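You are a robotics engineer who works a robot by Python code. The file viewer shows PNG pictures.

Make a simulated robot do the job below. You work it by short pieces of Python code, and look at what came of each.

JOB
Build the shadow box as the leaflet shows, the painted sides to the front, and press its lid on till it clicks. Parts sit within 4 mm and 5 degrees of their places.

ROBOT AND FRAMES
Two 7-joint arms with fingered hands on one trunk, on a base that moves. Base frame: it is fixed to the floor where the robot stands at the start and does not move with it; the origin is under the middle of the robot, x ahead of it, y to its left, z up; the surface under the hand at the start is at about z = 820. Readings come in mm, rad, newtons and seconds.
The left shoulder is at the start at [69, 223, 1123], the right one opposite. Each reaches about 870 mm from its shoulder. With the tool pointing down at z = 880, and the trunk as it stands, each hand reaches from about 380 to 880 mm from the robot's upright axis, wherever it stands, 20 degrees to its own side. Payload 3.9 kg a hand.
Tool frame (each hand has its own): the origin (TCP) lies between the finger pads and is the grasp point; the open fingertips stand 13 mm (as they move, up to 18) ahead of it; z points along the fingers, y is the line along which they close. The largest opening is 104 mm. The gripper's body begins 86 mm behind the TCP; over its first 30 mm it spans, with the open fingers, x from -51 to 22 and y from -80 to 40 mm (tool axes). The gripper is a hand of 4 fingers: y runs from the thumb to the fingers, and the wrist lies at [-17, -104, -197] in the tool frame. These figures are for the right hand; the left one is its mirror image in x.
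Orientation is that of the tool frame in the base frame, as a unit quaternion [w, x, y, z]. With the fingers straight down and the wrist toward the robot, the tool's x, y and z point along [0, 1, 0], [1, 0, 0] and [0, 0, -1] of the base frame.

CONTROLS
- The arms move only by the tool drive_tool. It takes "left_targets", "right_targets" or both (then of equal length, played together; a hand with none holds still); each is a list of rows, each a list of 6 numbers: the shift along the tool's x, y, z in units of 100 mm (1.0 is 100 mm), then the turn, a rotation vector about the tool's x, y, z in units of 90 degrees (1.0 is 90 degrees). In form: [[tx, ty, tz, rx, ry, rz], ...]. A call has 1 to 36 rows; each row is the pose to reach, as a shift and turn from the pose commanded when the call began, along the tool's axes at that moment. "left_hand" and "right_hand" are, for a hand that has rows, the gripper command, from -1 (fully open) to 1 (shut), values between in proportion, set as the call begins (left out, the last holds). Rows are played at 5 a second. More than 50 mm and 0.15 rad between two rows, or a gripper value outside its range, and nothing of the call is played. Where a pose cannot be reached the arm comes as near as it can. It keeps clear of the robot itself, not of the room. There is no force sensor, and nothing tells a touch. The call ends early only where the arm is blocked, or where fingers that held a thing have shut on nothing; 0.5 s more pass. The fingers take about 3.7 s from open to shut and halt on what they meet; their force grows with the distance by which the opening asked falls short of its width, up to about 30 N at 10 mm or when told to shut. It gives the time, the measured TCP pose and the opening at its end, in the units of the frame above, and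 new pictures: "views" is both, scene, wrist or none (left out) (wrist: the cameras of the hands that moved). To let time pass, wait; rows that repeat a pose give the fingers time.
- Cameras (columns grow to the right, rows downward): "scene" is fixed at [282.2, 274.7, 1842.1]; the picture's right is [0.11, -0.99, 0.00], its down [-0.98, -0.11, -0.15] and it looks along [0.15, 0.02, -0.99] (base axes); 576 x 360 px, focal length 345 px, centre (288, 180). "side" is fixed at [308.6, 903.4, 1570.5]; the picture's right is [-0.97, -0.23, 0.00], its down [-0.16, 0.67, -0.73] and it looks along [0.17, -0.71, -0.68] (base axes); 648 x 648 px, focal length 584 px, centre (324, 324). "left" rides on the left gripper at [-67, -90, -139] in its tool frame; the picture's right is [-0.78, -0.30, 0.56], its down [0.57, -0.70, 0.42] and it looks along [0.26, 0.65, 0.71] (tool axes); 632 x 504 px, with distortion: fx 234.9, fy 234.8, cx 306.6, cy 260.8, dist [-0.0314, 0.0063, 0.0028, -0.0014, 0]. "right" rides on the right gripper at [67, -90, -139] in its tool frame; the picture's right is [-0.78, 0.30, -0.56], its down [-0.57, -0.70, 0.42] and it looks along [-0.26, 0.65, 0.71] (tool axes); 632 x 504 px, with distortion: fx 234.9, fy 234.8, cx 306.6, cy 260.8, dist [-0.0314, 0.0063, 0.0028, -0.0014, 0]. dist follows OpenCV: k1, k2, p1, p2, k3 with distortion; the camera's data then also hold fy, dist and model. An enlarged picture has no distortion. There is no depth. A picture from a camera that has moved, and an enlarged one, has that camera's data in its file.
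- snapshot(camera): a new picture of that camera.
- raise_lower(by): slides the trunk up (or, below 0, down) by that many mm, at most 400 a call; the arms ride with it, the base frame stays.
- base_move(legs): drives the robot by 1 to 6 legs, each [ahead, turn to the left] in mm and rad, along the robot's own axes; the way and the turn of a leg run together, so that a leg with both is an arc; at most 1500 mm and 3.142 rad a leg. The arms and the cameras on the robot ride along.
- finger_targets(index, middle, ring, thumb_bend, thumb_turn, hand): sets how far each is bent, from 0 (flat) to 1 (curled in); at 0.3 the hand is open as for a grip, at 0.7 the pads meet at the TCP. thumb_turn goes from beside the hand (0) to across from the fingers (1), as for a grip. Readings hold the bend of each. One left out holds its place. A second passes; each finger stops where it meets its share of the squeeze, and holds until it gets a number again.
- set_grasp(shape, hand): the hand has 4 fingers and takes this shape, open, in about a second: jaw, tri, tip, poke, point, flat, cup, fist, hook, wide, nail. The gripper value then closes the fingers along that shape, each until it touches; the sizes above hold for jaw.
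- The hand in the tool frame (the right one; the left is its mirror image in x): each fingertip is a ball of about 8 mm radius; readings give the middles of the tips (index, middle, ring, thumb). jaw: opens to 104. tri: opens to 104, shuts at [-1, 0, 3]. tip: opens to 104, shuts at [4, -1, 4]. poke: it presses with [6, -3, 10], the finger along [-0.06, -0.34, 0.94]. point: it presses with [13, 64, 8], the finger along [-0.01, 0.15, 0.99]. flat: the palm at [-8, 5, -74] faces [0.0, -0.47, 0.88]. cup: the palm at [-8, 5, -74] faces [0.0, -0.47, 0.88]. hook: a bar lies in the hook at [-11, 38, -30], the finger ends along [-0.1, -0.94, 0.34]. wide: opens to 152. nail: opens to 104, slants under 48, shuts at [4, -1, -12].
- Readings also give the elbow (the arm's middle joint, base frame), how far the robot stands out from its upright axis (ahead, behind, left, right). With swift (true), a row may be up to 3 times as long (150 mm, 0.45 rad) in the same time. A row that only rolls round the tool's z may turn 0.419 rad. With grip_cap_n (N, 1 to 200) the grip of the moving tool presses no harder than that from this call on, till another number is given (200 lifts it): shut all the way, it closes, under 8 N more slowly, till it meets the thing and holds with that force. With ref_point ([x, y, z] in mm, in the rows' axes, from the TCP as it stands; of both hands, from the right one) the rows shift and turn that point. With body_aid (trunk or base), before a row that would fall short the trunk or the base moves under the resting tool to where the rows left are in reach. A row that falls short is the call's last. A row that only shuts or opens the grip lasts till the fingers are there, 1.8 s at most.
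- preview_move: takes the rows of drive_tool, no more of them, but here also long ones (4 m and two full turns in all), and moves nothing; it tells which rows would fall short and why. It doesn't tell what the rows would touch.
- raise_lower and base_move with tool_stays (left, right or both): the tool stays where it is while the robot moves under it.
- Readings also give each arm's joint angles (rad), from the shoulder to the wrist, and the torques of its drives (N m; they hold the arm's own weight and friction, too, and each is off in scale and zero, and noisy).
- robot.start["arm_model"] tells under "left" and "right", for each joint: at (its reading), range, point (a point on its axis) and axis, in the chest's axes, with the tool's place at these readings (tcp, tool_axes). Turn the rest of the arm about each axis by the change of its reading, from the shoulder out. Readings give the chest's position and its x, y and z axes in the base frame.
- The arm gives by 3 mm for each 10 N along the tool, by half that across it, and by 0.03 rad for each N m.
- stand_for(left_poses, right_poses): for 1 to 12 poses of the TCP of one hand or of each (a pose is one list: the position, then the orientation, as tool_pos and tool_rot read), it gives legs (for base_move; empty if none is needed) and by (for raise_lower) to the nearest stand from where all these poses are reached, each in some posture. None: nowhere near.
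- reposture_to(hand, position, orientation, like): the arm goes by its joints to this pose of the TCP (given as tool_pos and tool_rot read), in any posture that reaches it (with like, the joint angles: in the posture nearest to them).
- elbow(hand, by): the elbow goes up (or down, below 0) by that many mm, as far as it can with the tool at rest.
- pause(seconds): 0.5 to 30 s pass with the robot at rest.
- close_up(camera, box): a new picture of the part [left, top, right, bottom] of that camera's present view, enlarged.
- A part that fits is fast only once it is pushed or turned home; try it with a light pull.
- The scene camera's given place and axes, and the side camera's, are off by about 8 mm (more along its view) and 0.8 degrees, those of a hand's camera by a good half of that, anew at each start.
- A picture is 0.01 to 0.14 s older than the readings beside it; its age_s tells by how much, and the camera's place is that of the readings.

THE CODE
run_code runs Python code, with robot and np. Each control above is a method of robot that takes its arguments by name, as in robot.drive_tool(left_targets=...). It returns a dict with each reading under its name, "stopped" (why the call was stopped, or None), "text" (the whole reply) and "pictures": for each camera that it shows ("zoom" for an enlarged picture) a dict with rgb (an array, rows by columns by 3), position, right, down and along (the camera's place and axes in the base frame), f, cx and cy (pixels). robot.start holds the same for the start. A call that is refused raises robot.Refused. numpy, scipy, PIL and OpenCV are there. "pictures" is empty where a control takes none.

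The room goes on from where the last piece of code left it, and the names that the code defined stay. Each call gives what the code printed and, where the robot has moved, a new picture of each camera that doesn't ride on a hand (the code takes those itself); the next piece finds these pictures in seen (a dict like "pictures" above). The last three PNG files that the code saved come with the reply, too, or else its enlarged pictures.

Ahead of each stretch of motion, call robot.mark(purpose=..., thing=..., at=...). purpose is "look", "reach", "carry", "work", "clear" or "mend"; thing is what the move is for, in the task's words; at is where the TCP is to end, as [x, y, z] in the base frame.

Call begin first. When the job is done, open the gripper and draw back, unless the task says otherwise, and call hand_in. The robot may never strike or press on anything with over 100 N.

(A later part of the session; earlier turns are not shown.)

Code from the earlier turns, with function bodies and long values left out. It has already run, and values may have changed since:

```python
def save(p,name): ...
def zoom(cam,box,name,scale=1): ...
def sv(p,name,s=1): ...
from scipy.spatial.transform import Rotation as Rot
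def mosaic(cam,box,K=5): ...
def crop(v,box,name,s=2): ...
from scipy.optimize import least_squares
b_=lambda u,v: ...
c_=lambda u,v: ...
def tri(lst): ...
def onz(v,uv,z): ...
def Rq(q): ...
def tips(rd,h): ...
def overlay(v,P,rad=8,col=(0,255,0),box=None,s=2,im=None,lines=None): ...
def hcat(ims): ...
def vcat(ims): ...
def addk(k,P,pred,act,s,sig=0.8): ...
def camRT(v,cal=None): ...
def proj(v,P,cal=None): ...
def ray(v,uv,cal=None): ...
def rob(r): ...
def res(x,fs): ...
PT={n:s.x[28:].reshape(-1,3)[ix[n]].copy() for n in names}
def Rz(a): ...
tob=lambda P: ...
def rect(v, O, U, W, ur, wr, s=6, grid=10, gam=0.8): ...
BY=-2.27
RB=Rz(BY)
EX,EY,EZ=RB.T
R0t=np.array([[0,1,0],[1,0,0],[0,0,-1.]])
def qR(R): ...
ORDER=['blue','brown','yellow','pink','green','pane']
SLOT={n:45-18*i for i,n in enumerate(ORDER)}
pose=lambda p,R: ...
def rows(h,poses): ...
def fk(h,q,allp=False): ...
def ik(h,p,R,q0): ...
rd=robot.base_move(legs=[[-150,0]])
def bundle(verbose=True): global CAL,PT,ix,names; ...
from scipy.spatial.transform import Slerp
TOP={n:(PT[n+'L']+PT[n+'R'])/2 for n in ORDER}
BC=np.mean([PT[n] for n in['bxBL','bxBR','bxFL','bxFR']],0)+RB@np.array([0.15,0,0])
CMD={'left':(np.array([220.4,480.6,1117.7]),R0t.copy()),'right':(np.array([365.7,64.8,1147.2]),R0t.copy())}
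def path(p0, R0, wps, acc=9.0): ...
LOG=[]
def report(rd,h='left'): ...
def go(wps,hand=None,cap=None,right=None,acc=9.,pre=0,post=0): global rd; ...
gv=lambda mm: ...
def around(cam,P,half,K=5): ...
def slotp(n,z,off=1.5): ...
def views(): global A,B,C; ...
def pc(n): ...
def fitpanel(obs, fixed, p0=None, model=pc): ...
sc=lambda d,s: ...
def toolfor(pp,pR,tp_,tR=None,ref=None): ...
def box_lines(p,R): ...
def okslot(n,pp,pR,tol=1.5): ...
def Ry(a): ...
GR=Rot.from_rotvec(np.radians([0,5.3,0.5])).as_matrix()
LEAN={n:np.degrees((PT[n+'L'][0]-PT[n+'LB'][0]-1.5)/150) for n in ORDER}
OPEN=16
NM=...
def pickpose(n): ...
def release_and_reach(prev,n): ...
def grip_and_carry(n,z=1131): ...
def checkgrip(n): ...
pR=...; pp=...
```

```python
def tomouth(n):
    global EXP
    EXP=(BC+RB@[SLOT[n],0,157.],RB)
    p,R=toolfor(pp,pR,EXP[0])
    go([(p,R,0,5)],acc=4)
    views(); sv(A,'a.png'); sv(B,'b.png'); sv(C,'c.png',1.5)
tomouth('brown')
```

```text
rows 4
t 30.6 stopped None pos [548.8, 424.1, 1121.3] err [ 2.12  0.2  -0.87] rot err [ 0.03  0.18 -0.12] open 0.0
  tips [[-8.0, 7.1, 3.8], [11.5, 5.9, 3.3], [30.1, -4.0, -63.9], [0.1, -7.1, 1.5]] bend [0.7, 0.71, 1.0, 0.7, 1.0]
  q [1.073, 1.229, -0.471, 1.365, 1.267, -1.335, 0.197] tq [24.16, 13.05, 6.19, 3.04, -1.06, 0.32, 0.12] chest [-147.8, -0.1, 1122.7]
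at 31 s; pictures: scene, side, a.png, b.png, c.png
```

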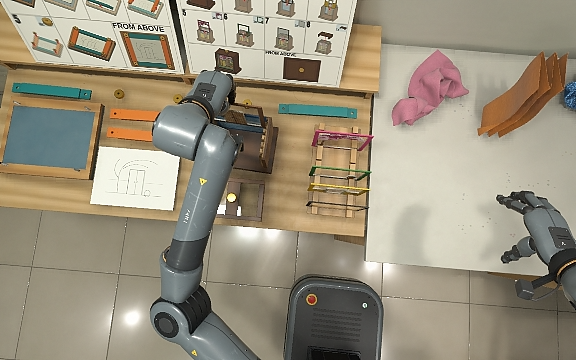

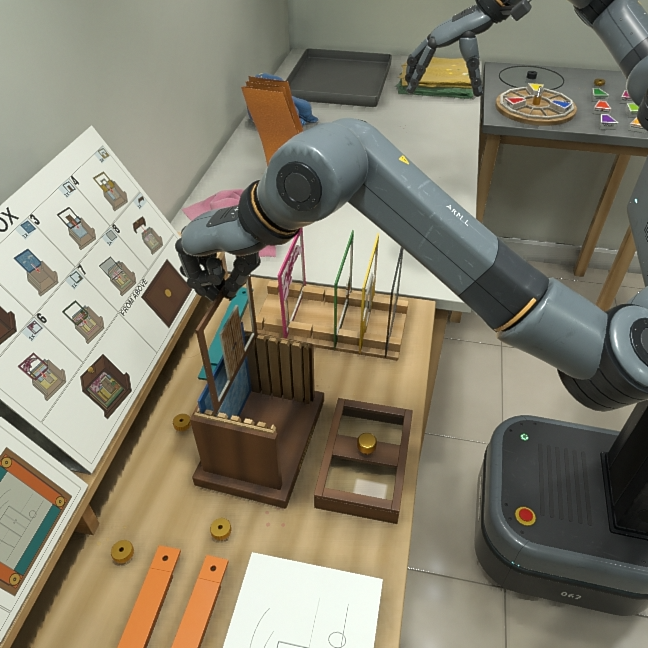

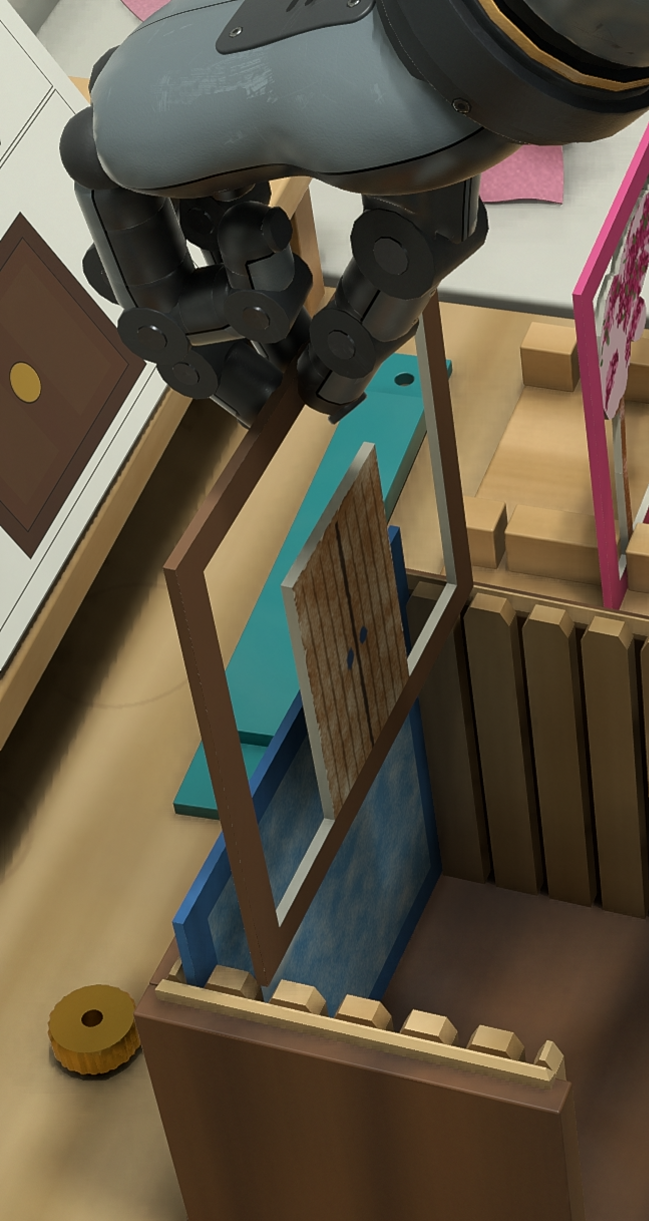

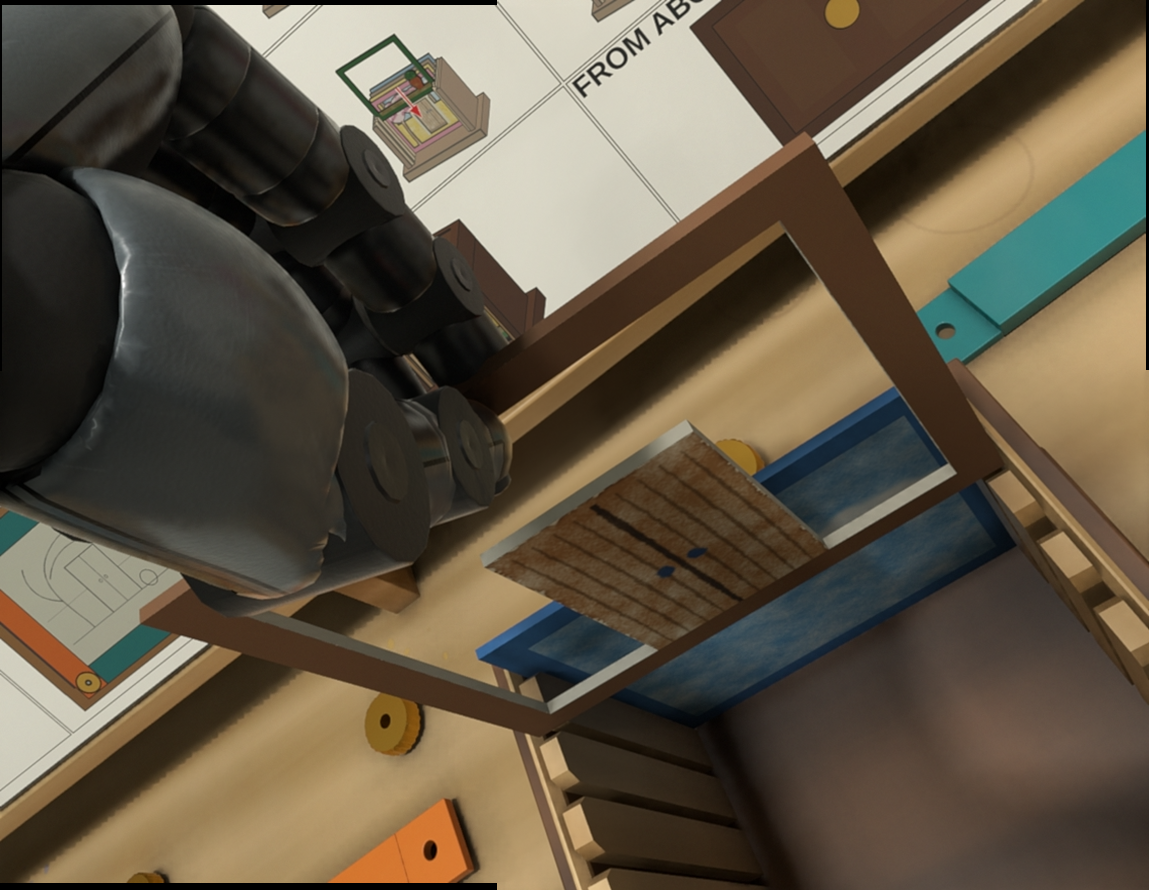

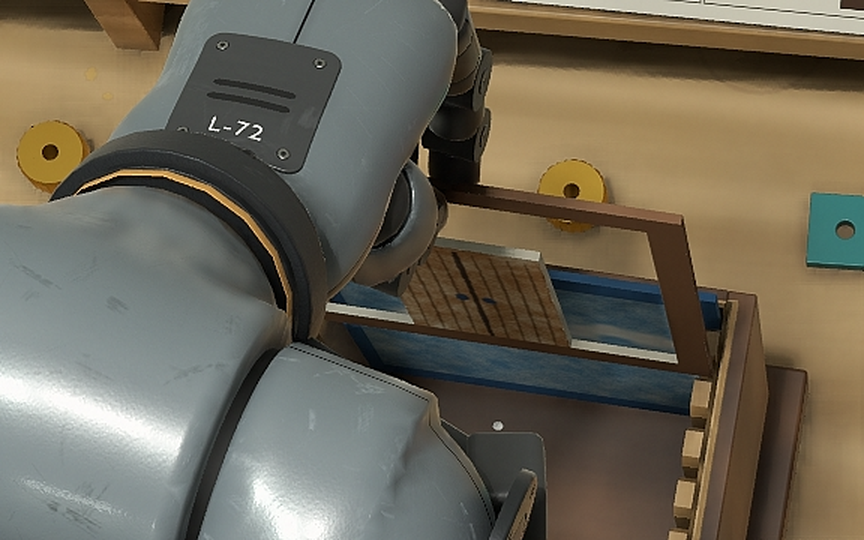

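```python
pp,pR=fitpanel([(A,dict(TLb=(163,567),TLf=(178,571),BLf=(268,986),BLb=(256,983),BRf=(472,591))),(B,dict(TRf=(816,143),TRb=(804,131),BRf=(1002,467),BLf=(540,738),TLf=(140,624))),(C,sc(dict(TRf=(685,225),TRb=(683,215),BRf=(714,378)),1.5))],dict(tealL=(945,331),bxBR=(955,358),lfC=(842,12),or1=(430,850),nutC=(385,721)))
def insert(n,zf=40.5):
    if not okslot(n,pp,pR,1.8): print('NOT aligned'); return
    p1,R1=toolfor(pp,pR,BC+RB@[SLOT[n],0,142.]); p2=p1.copy(); p2[2]+=zf-142
    go([(p1,R1,0,6),(p2,R1,0,18)],acc=5)
    views(); sv(A,'a.png'); sv(B,'b.png')
insert('brown')
```

```text
res [ 2.03 -0.1  -0.4  -1.55  0.07  2.38  1.18  2.86  0.7  -2.34 -0.6   0.23  0.56  1.29  0.65 -2.46 -1.61 -0.91  0.23 -0.63 -1.83 -0.66  0.63 -0.6
 -1.69 -1.14 -0.08 -0.66  2.51  1.4  -0.66 -1.75 -0.41  1.37 -0.19  1.12] adj [-1.44 -0.28 -0.37] [0.04 0.04 0.06]
rot in box frame [-0.1   0.08 -0.17] origin [ 26.06  -0.3  157.56]
bottom L [26.06 74.3   7.44] bottom R [ 25.62 -75.4    7.69]
origin in tool [-1.02  1.64 -1.27] rot vs tool [0.59 6.44 2.23]
rows 12
t 34.0 stopped stopped in row 12 (left hand): the arm was blocked; the commanded pose is now the measured one pos [551.2, 413.9, 1050.4] err [  3.58 -10.27  45.29] rot err [ 1.49 -1.91 -0.52] open 0.8
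  tips [[-8.0, 7.1, 3.8], [11.1, -5.1, -3.0], [30.1, -4.0, -63.9], [-1.2, -0.6, -0.7]] bend [0.7, 0.75, 1.0, 0.72, 1.0]
  q [0.866, 1.23, -0.447, 1.501, 1.187, -1.173, 0.258] tq [18.06, 12.68, 4.83, 1.31, -0.76, -0.21, 0.07] chest [-148.4, -0.8, 1122.9]
time: 34.0
left_tool_pos: [551.2, 413.9, 1050.4]
left_tool_rot: [0.046, 0.736, 0.673, 0.056]
left_opening: 0.8
left_shape: tri
left_bend: [0.7, 0.75, 1.0, 0.72, 1.0]
left_fingertips: [[-8.0, 7.1, 3.8], [11.1, -5.1, -3.0], [30.1, -4.0, -63.9], [-1.2, -0.6, -0.7]]
left_joint angles: [0.866, 1.23, -0.447, 1.501, 1.187, -1.173, 0.258]
left_joint torques: [18.06, 12.68, 4.83, 1.31, -0.76, -0.21, 0.07]
left_elbow: [96.1, 467.0, 1102.1]
right_tool_pos: [339.6, -173.6, 1146.6]
right_tool_rot: [0.0, 0.708, 0.707, 0.001]
right_opening: 103.6
right_shape: jaw
right_bend: [0.3, 0.3, 0.3, 0.3, 0.98]
right_fingertips: [[12.1, 59.5, 3.0], [-10.7, 59.9, 4.0], [-34.9, 59.7, -0.2], [-0.2, -60.4, 0.9]]
right_joint angles: [1.539, 1.513, -0.885, 1.962, -1.587, 1.527, -2.295]
right_joint torques: [10.52, 4.99, 5.17, -4.2, 0.17, -0.58, 0.03]
right_elbow: [67.7, -464.3, 1232.5]
left joints allow a turn about the tool's z of: [1.047, -2.094]
trunk travel left (down, up): [-576.0, 364.0]
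robot x, y, heading: [-148.7, -1.7, -0.0]
stands out: [739.0, 235.0, 535.0, 533.0]
chest position: [-148.4, -0.8, 1122.9]
chest axes: [[1.0, -0.0015, 0.0007], [0.0015, 1.0, 0.0008], [-0.0007, -0.0008, 1.0]]
stopped in row 12 (left hand): the arm was blocked; the commanded pose is now the measured one
Traceback (most recent call last):
  File "code28", line 8, in <module>
    insert('brown')
    ~~~~~~^^^^^^^^^
  File "code28", line 6, in insert
    go([(p1,R1,0,6),(p2,R1,0,18)],acc=5)
    ~~^^^^^^^^^^^^^^^^^^^^^^^^^^^^^^^^^^
  File "code18", line 43, in go
    if rd['stopped']: print(rd['text']); raise RuntimeError('stopped')
                                         ^^^^^^^^^^^^^^^^^^^^^^^^^^^^^
RuntimeError: stopped
at 34 s; pictures: scene, side
```

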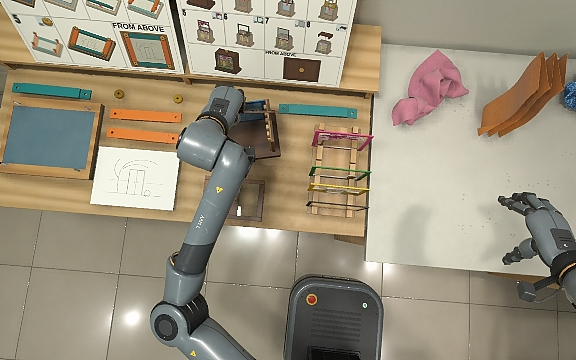

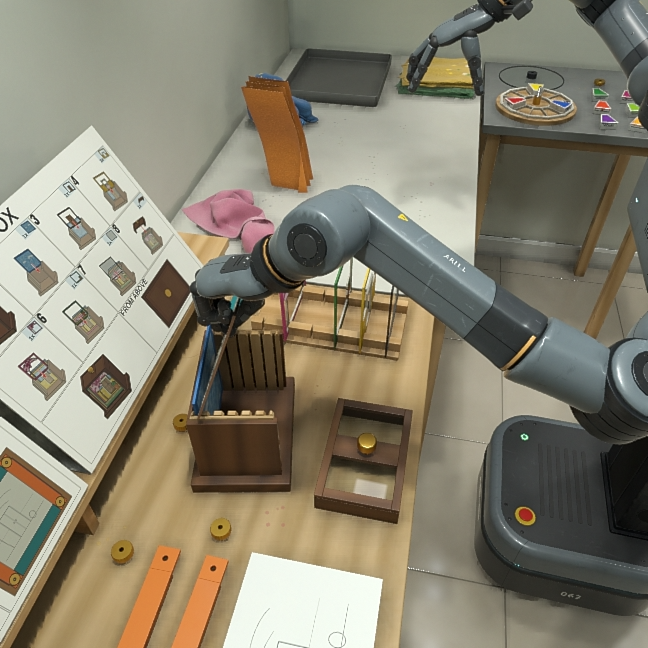

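```python
CMD['left']=(np.array(rd['left_tool_pos'],float),Rq(rd['left_tool_rot']))
A=mosaic('side',[160,250,330,510],5); B=mosaic('left',[200,150,600,480],3); C=mosaic('scene',[190,80,305,175],5)
sv(A,'a.png'); sv(B,'b.png'); sv(C,'c.png',2)
```

```text
at 34 s; pictures: a.png, b.png, c.png
```

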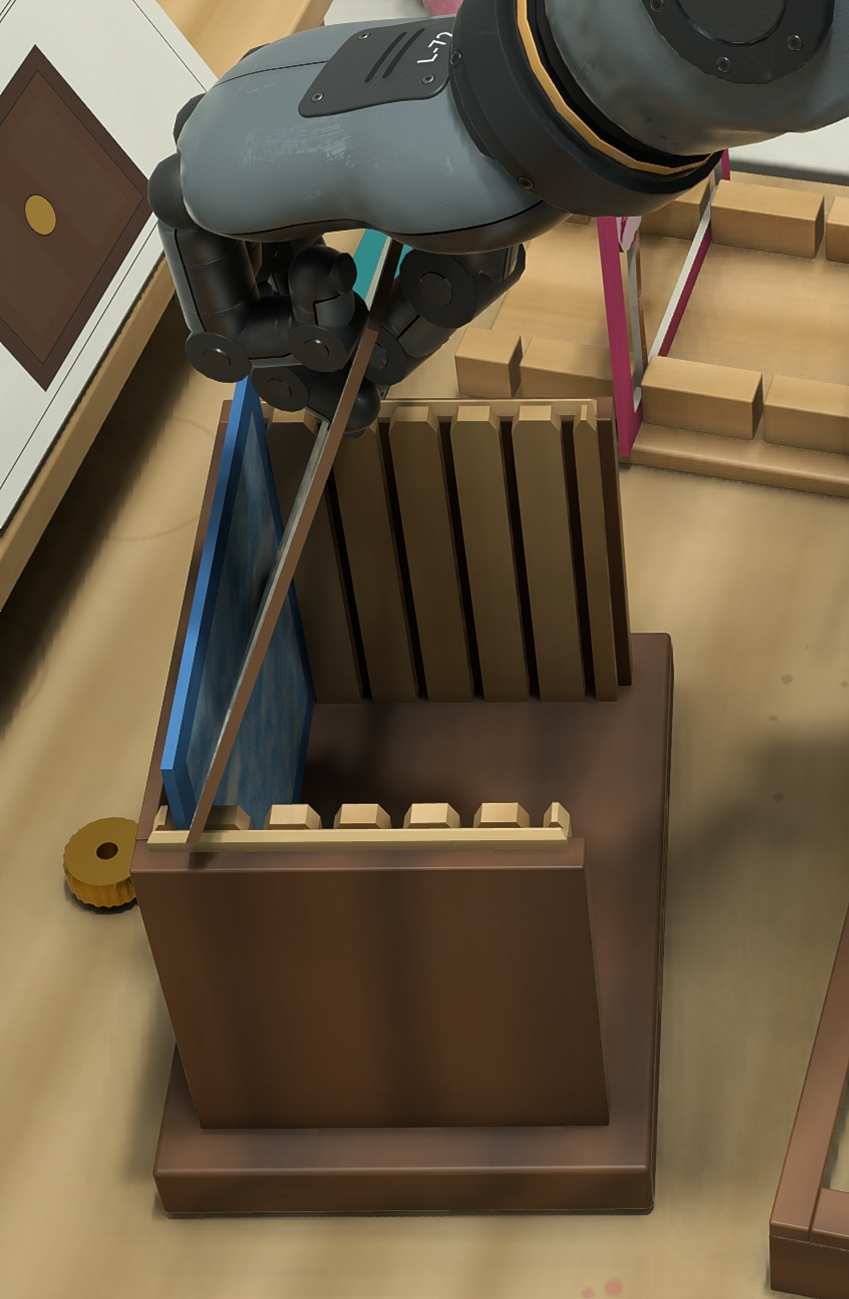

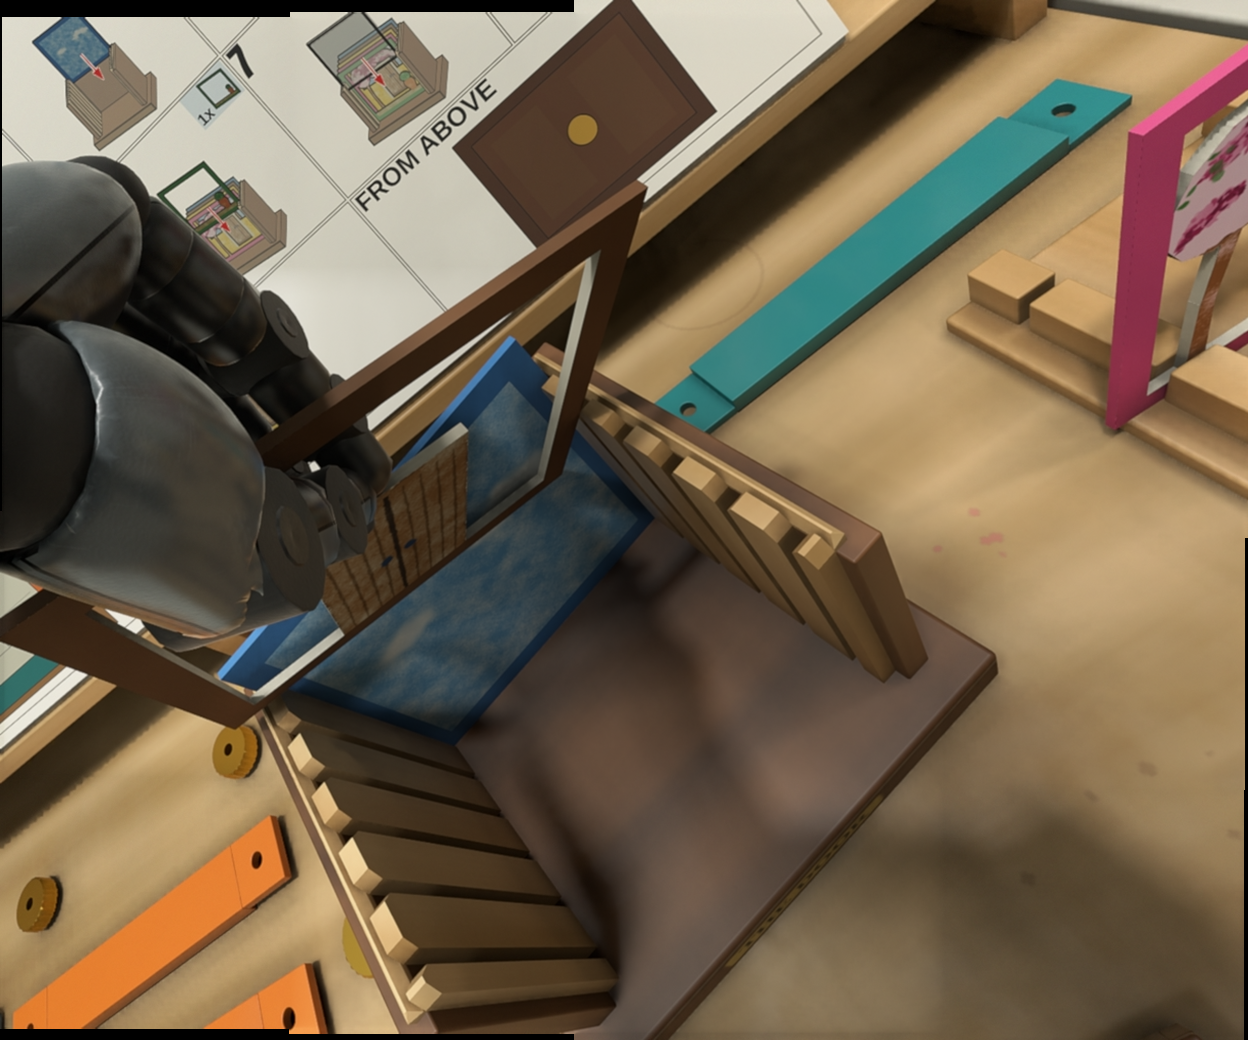

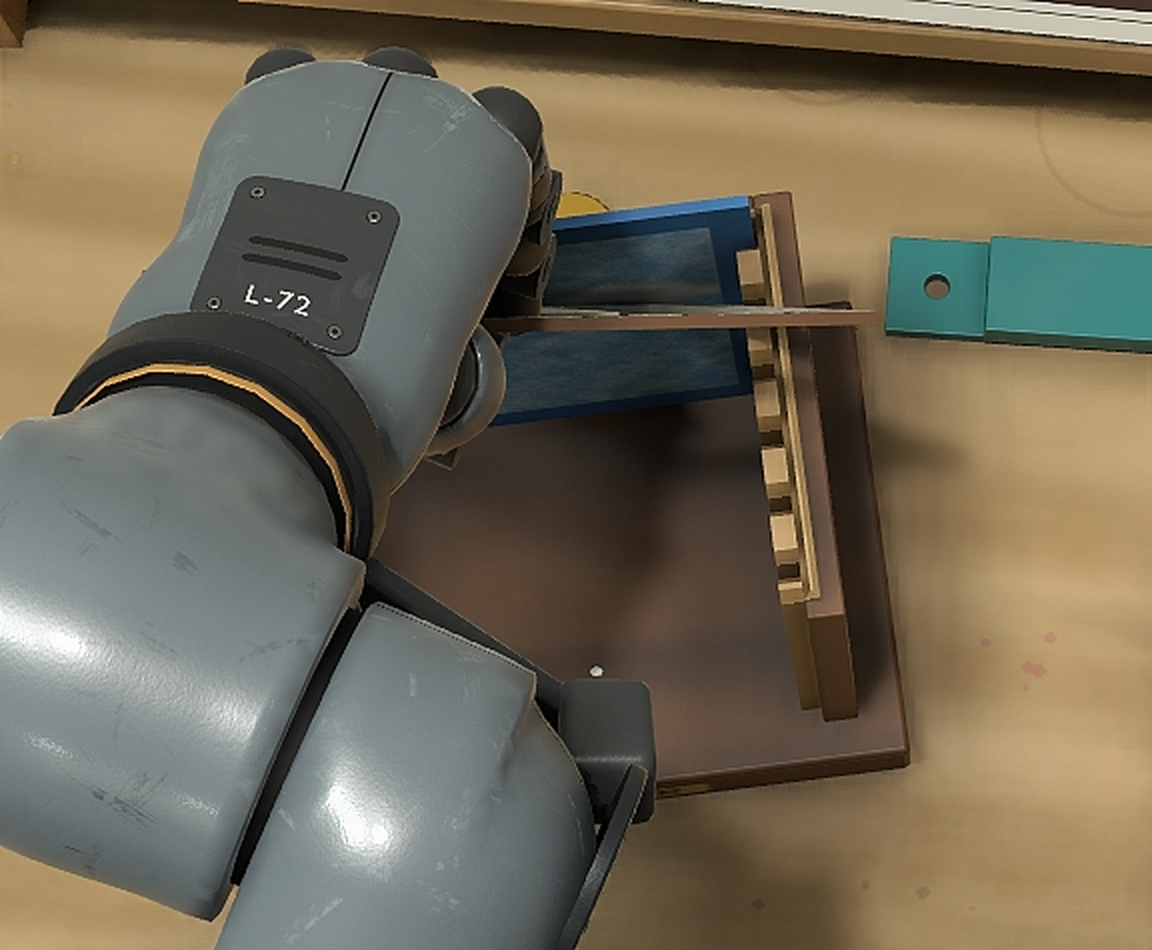

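```python
BC0,RB0=BC.copy(),RB.copy()
BM={n:tob(PT[n]) for n in PT if n[:2] in('bx','ba')}
print(BM)
def fitbox(obs,fixed):
    def f(x):
        B['adj']=x[6:].copy(); R=Rot.from_rotvec(x[3:6]).as_matrix(); r=[x[6:]/np.array([1,1,1,.003,.003,.003])]
        for v,o in obs:
            for n,uv in o.items(): r.append(proj(v,x[:3]+R@BM[n])-np.array(uv))
        for n,uv in fixed.items(): r.append(proj(B,PT[n])-np.array(uv))
        return np.concatenate(r)
    s=least_squares(f,np.r_[BC,np.zeros(9)],x_scale='jac',loss='soft_l1'); f(s.x)
    print(s.fun[6:]); print(s.x[:3],np.degrees(s.x[3:6]),s.x[6:9]); return s.x
fx=dict(tealL=(688,409),tealR=(1063,109),lfC=(582,129),or1=(257,860),nutC=(228,749),or2=(289,1016),lfBR=(717,111),lfTL=(452,149))
xb=fitbox([(A,dict(bxBL=(130,871),bxFL=(584,869),baFL=(651,1169),baFR=(671,635))),(B,dict(bxFR=(880,532),bxBR=(545,342),baFR=(997,655))),(C,sc(dict(bxBR=(790,192),bxFR=(843,615),baFR=(908,751)),2))],fx)
def setbox(c,yaw):
    global BC,RB,BY,EX,EY,EZ
    BC=np.array([c[0],c[1],BC0[2]]); BY=yaw; RB=Rz(yaw); EX,EY,EZ=RB.T
    for n in BM: PT[n]=BC+RB@BM[n]
setbox(xb[:3],np.degrees(xb[5]))
pp,pR=fitpanel([(A,dict(BLf=(198,846),BLb=(186,844))),(B,dict(TRf=(647,188),TRb=(636,178),BRf=(557,482),BLf=(238,730))),(C,sc(dict(TRf=(877,323),TRb=(876,310)),2))],fx)
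print({k:tob(pp+pR@pc(k)) for k in['TLf','TRf']},'tcp in box',tob(CMD['left'][0]),'tips in panel',(tips(rd,'left')-pp)@pR)
for v,nm,s_ in((A,'a.png',1),(B,'b.png',1),(C,'c.png',2)): sv(overlay(v,tips(rd,'left'),box=(0,0)+v['rgb'].shape[1::-1],s=s_,lines=box_lines(pp,pR)),nm)
```

```text
{'baBR': array([  69.84,  -98.88, -124.24]), 'baFL': array([ -69.03,   98.78, -122.5 ]), 'baFR': array([ -69.01,  -99.22, -122.53]), 'bxBL': array([57.36, 85.57, -0.06]), 'bxBR': array([ 57.03, -85.57,   0.05]), 'bxFL': array([-57.25,  85.32,  -0.01]), 'bxFR': array([-57.74, -85.32,   0.01])}
[ 2.6   0.76 -0.94 -2.58 -0.8  -0.18  0.09 -1.64 -0.07  0.5   1.17  0.75 -0.77 -0.23 -0.22  0.89 -0.26 -0.47 -0.49  0.37 -0.26 -0.92  0.29 -0.25
  0.13 -0.05 -0.57 -0.58  0.57  0.32 -0.07  2.49 -0.9  -0.15  0.66 -1.3 ]
[548.57 419.28 966.18] [-0.03  0.22 13.63] [-2.03  0.24  0.58]
res [-0.02  0.73  0.38 -0.75  0.07 -0.15 -0.28  2.53  4.23 -5.19 -4.32  0.04  0.19 -0.26  0.59 -0.28 -0.36 -0.82  0.06  0.06  0.41  0.06 -0.51 -0.57
  0.45  0.32  0.21  2.42 -0.62  0.02  0.86 -1.23] adj [-1.23  0.33  1.16] [ 0.01 -0.    0.03]
rot in box frame [ 20.2  -21.14  -2.71] origin [-12.98 -31.91 118.58]
bottom L [39.82 87.64 13.58] bottom R [ 42.57 -52.79 -38.21]
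origin in tool [-28.54  -0.13 -35.22] rot vs tool [23.28 -9.39 14.04]
{'TLf': array([-15.75,  38.47, 143.95]), 'TRf': array([ -13.  , -101.96,   92.17])} tcp in box [ 1.28 -5.85 84.33] tips in panel [[  3.05   1.91 -44.54]
 [ -3.37  24.68 -44.87]
 [ 14.06  63.82   2.41]
 [ -2.02  11.69 -42.41]]
at 34 s; pictures: a.png, b.png, c.png
```

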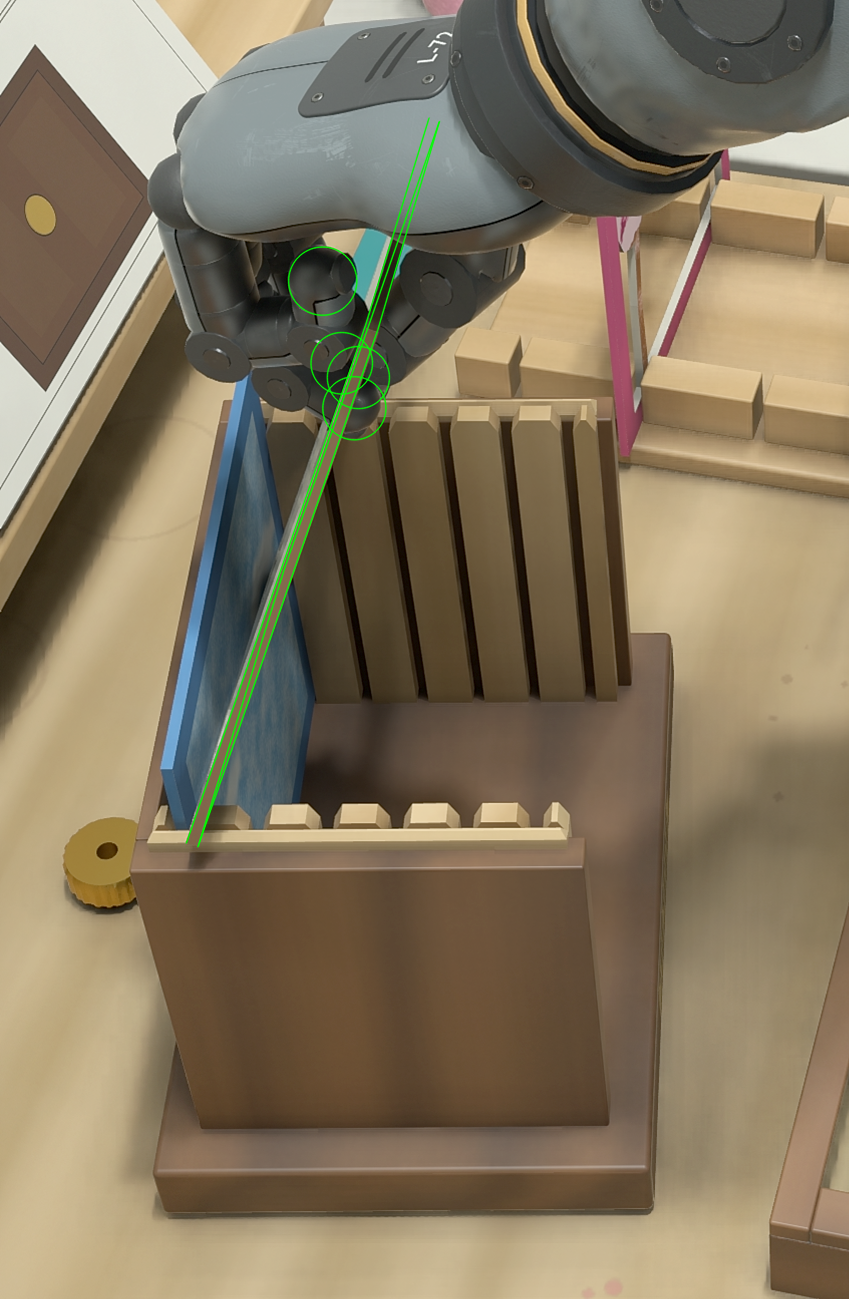

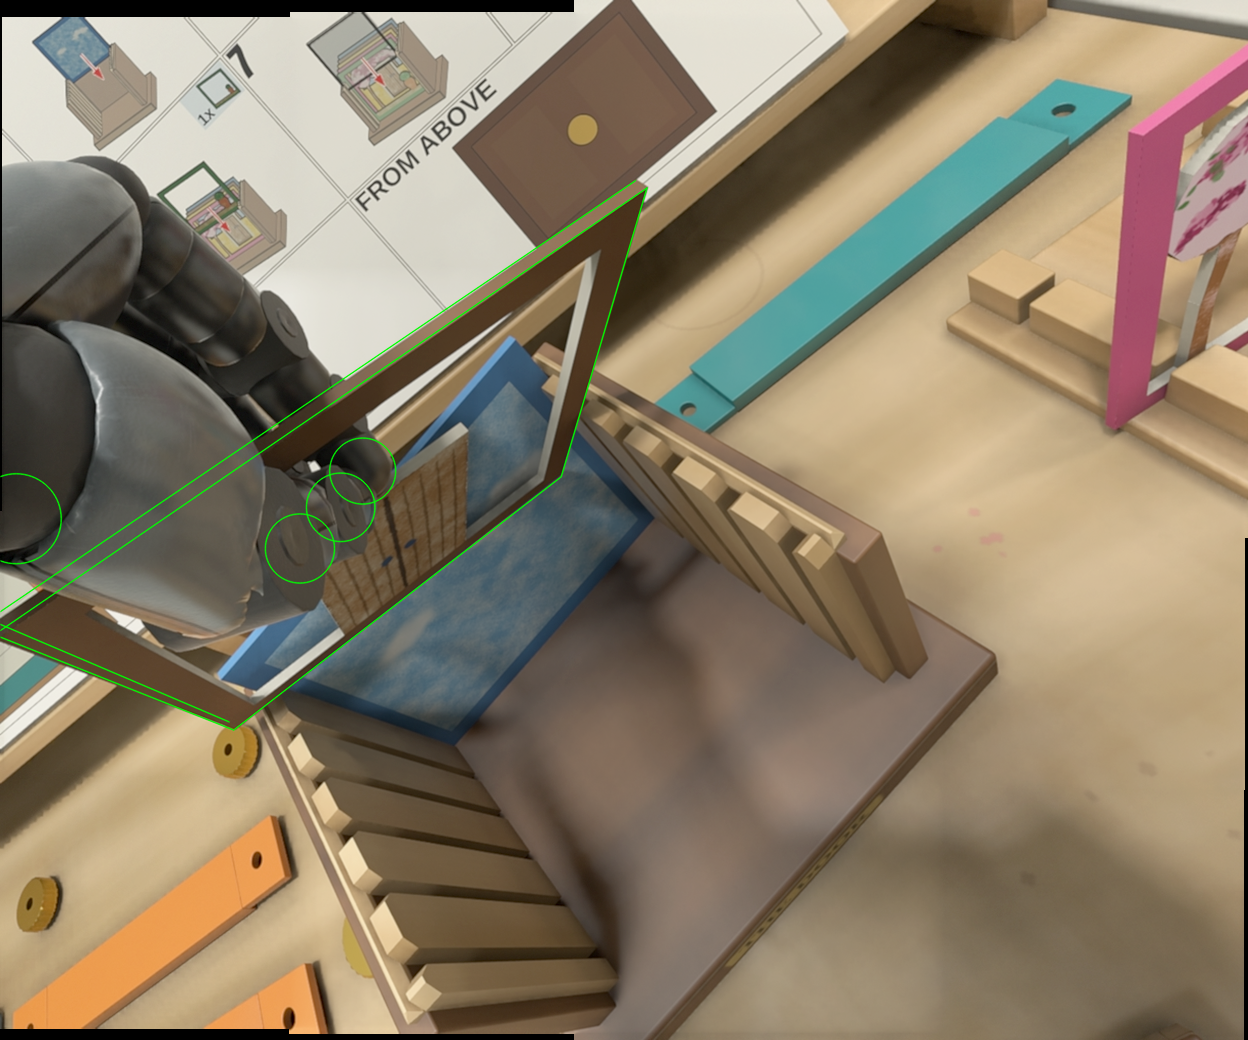

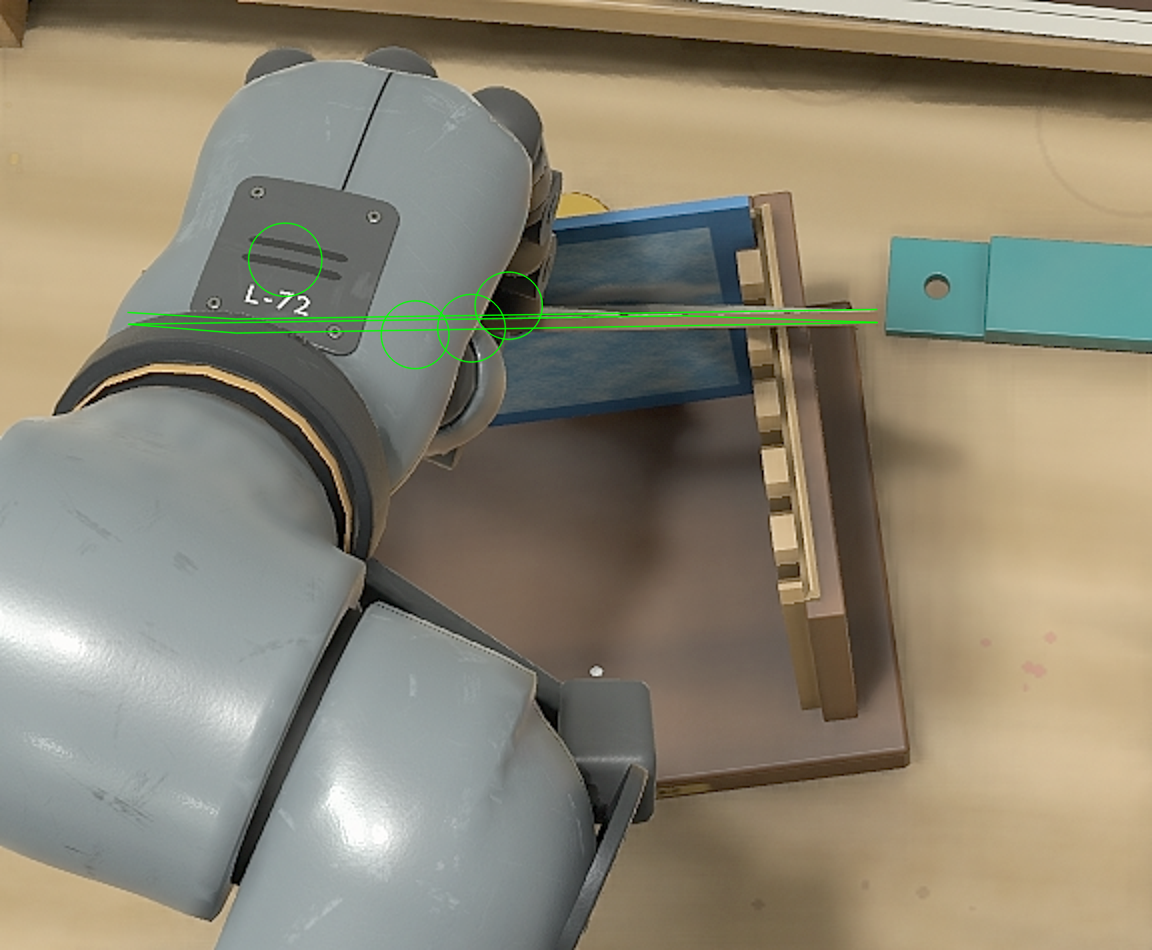

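```python
GR=Rot.from_rotvec(np.radians([0,6.0,1.5])).as_matrix()
Rm=pR@GR.T@R0t
p0,Rc=CMD['left']; print('tcp in panel',(p0-pp)@pR)
pm=pp+pR@np.array([0.,0,-26]); pa=p0+pR@np.array([0,-2,8.])
print(pm,robot.preview_move(left_targets=rows('left',[(pa,Rc),(pm,Rm)]))['text'])
robot.mark(purpose='mend',thing='brown door panel',at=[float(a) for a in pm])
ps_=[]
sl=Slerp([0,1],Rot.from_matrix([Rc,Rm])); N=10
for i in range(1,N+1):
    t=i/N; s_=1-(1-t)**2; s_=0.5*s_+0.5*(3*t*t-2*t**3); w=max(0,(t-0.1)/0.9); w=3*w*w-2*w**3
    ps_.append((p0+(pm-p0)*s_,sl(w).as_matrix()))
def play(ps,hand=None,cap=None):
    global rd
    kw={}
    if hand is not None: kw['left_hand']=float(hand)
    if cap is not None: kw['grip_cap_n']=cap
    rd=robot.drive_tool(left_targets=rows('left',ps),**kw); CMD['left']=ps[-1]; LOG.append((CMD['left'],rd)); report(rd)
    if rd['stopped']: print(rd['text']); raise RuntimeError('stopped')
play(ps_)
def views2():
    global A,B,C
    A=mosaic('side',[160,250,330,510],5); B=mosaic('left',[200,150,600,480],3); C=mosaic('scene',[190,80,305,175],5)
    sv(A,'a.png'); sv(B,'b.png'); sv(C,'c.png',2)
views2()
```

```text
tcp in panel [ -1.35  12.33 -43.6 ]
[ 550.59  395.74 1061.95] every row is in reach
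left fingertips at the last pose, as now bent (base frame): [[561.0, 392.0, 1058.0], [544.0, 405.0, 1065.0], [518.0, 397.0, 1123.0], [551.0, 395.0, 1061.0]]
t 36.5 stopped None pos [552.6, 395.2, 1059.7] err [ 2.01 -0.54 -2.25] rot err [-0.25  0.18 -0.02] open 0.1
  tips [[-6.4, 7.8, 4.8], [11.5, -4.1, 0.4], [30.1, -4.0, -63.9], [-1.0, -1.2, 0.7]] bend [0.68, 0.74, 1.0, 0.7, 1.0]
  q [0.745, 1.236, -0.581, 1.805, 0.412, -1.175, 0.764] tq [21.57, 14.28, 7.31, 2.99, -1.65, -0.01, 0.08] chest [-146.5, 0.3, 1122.4]
at 36 s; pictures: scene, side, a.png, b.png, c.png
```

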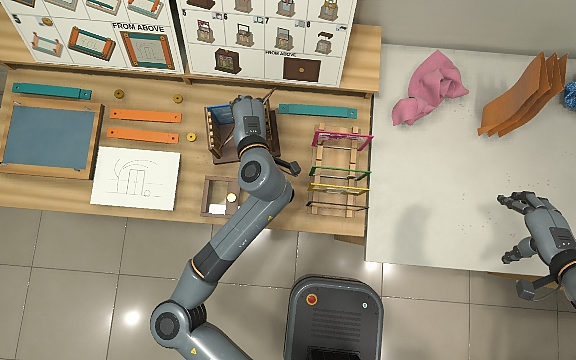

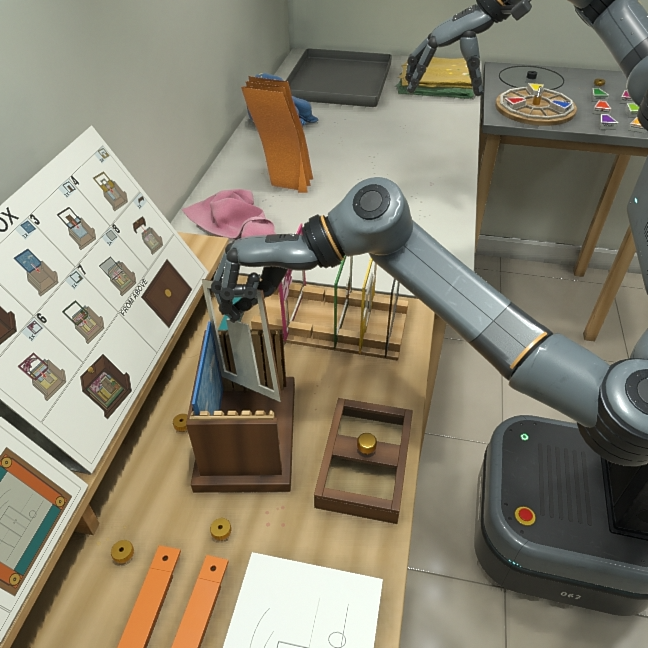

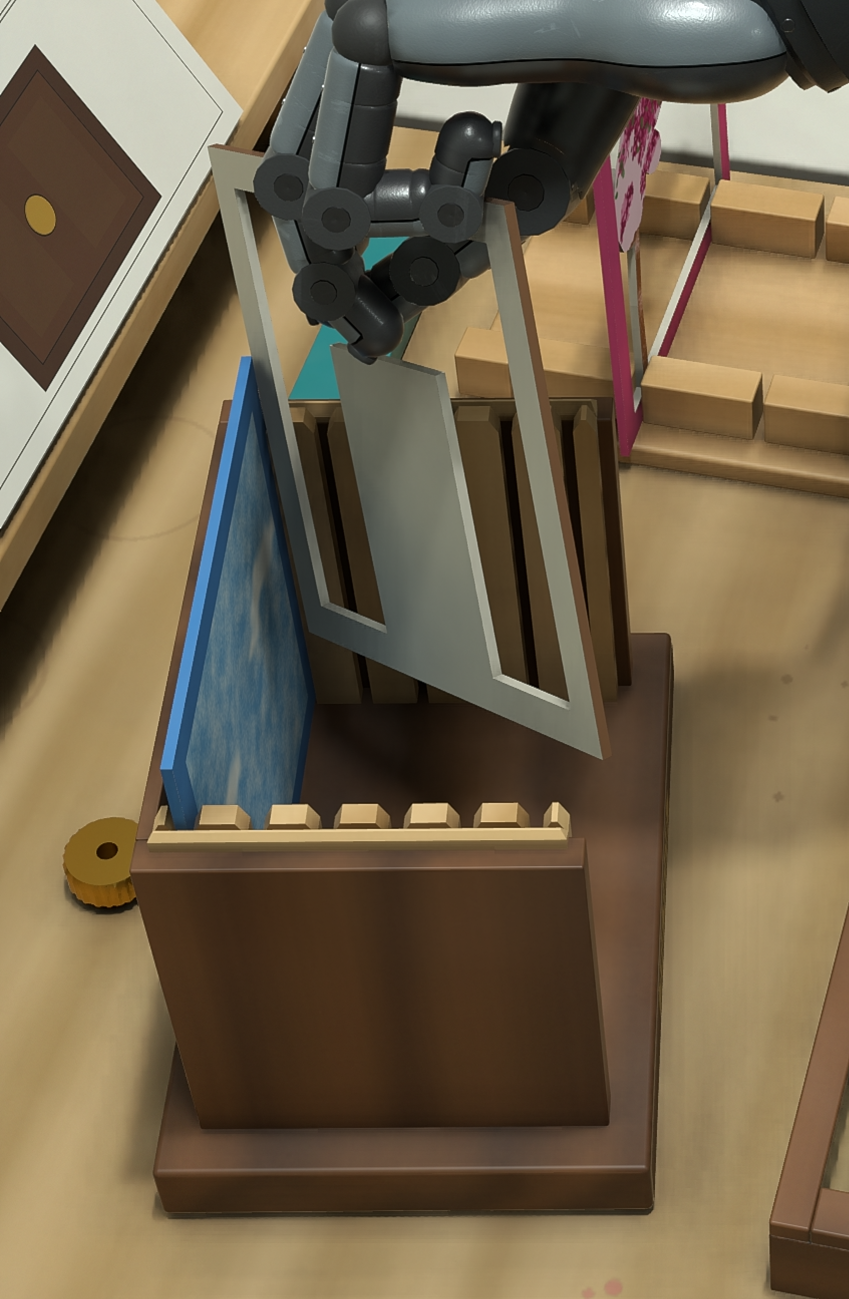

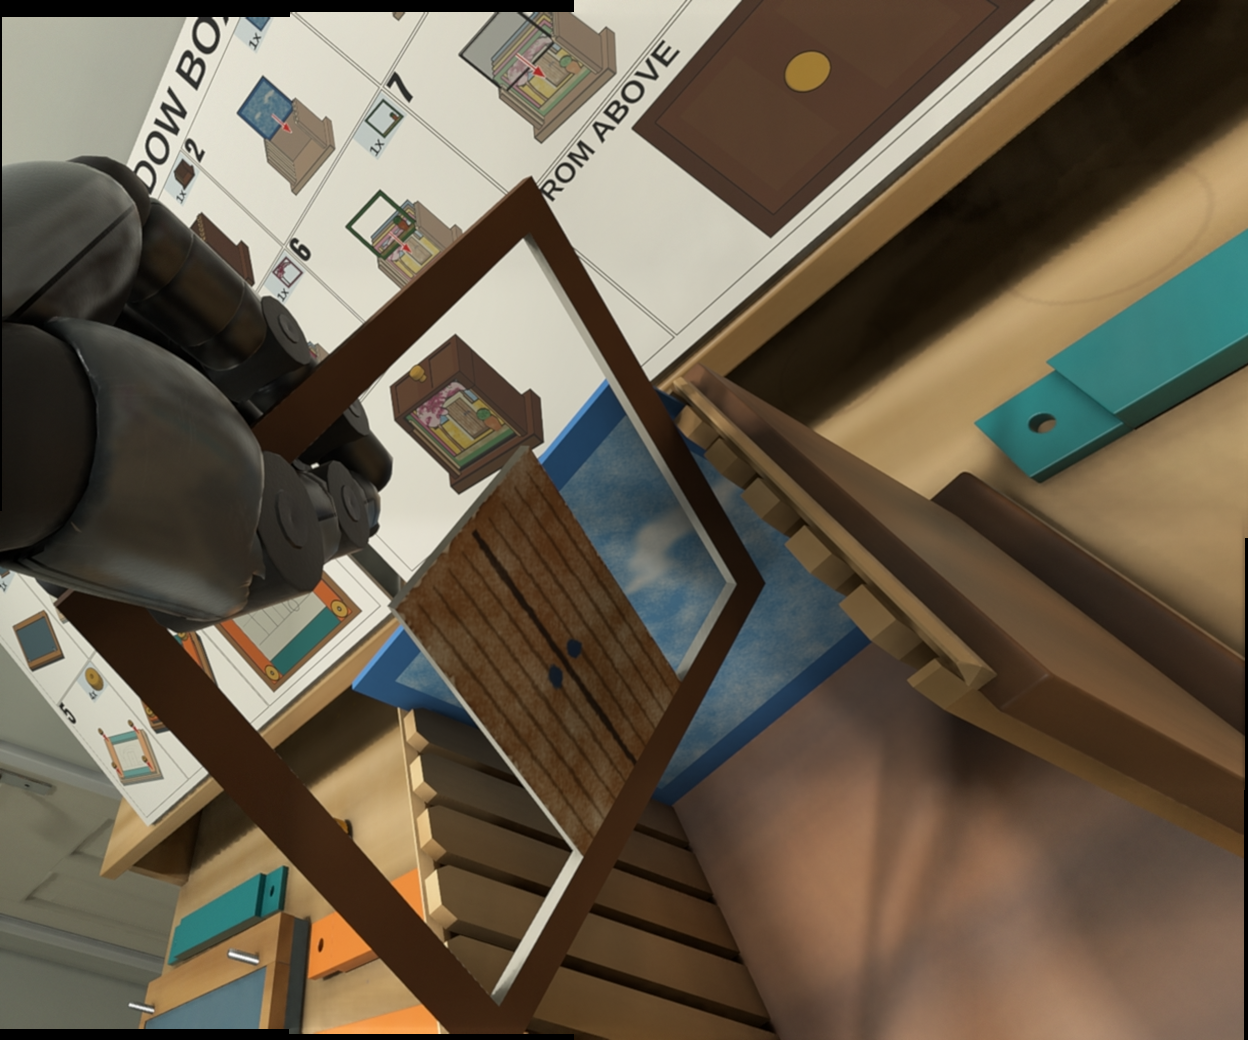

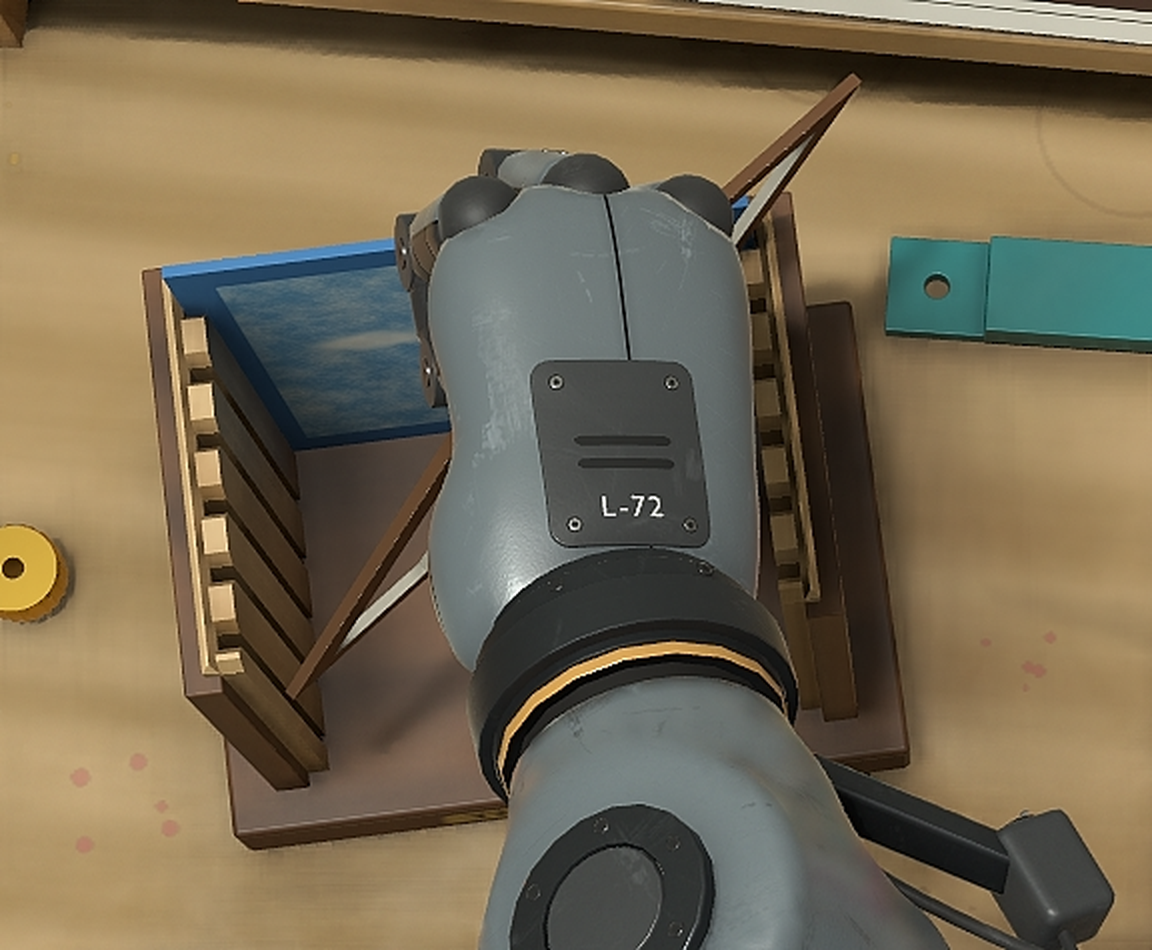

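```python
fx=dict(tealL=(1042,423),lfC=(808,71),lfTL=(631,129),lfBL=(771,238))
xb=fitbox([(A,dict(bxBL=(130,871),bxFL=(584,869),baFL=(651,1169),baFR=(671,635))),(C,sc(dict(bxBR=(790,192),bxFR=(843,615),baFR=(908,751),bxBL=(141,270),bxFL=(188,697),baFL=(234,835)),2))],fx)
pp,pR=fitpanel([(A,dict(BLf=(611,755),BLb=(602,759),TRb=(208,147),BRb=(308,630),TLf=(514,200),TLb=(503,204))),(B,dict(TRf=(532,177),BRf=(766,583))),(C,sc(dict(TRf=(861,82),TRb=(852,73),TLf=(296,700),TLb=(287,691)),2))],fx)
print({k:tob(pp+pR@pc(k)) for k in['TLf','TRf']},'tcp in box',tob(CMD['left'][0]),'tips in panel',(tips(rd,'left')-pp)@pR)
print('panel euler zyx',Rot.from_matrix(pR).as_euler('ZYX',degrees=True))
sv(rect(A,pp+pR@[1.5,0,0],pR[:,1],pR[:,2],(-85,85),(-160,10),s=5),'a.png')
```

```text
[ 3.06  0.6  -0.46 -2.28 -1.26  0.47 -0.4  -0.54 -0.06  1.15 -0.05 -0.15 -0.61  0.26  0.54  0.78 -1.29 -1.16  0.35  0.53  0.33  0.56 -1.4  -0.34
  0.44 -0.46  0.09  0.23]
[548.51 419.19 965.95] [ 0.05  0.12 13.64] [-0.66 -0.28  0.3 ]
res [   0.21    0.54   -0.06    0.9     0.18   -3.25    1.32    0.36    0.01    1.03    0.89    0.32   -0.75   -0.68   -0.37    0.98    0.13   -0.91
    0.16   -0.92   82.31 -133.73   81.81 -134.13    0.16   -0.51   -0.7     0.22    1.51   -0.05    0.92    0.24] adj [-0.94 -0.19  1.91] [-0.03  0.25 -0.04]
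rot in box frame [27.17 -1.85 40.71] origin [  4.5  -55.82 113.21]
bottom L [-62.47  57.74   9.67] bottom R [ 32.49 -40.59 -51.37]
origin in tool [-24.13  19.98 -20.93] rot vs tool [16.66 31.51 37.99]
{'TLf': array([-44.13,  -7.59, 143.45]), 'TRf': array([  50.83, -105.92,   82.41])} tcp in box [ -3.59 -23.36  95.89] tips in panel [[ 13.85   5.88 -30.81]
 [ 16.04  27.22 -35.45]
 [  3.63  68.42  15.82]
 [  9.91  16.21 -32.99]]
panel euler zyx [ 52.76 -10.78  24.52]
at 36 s; pictures: a.png
```

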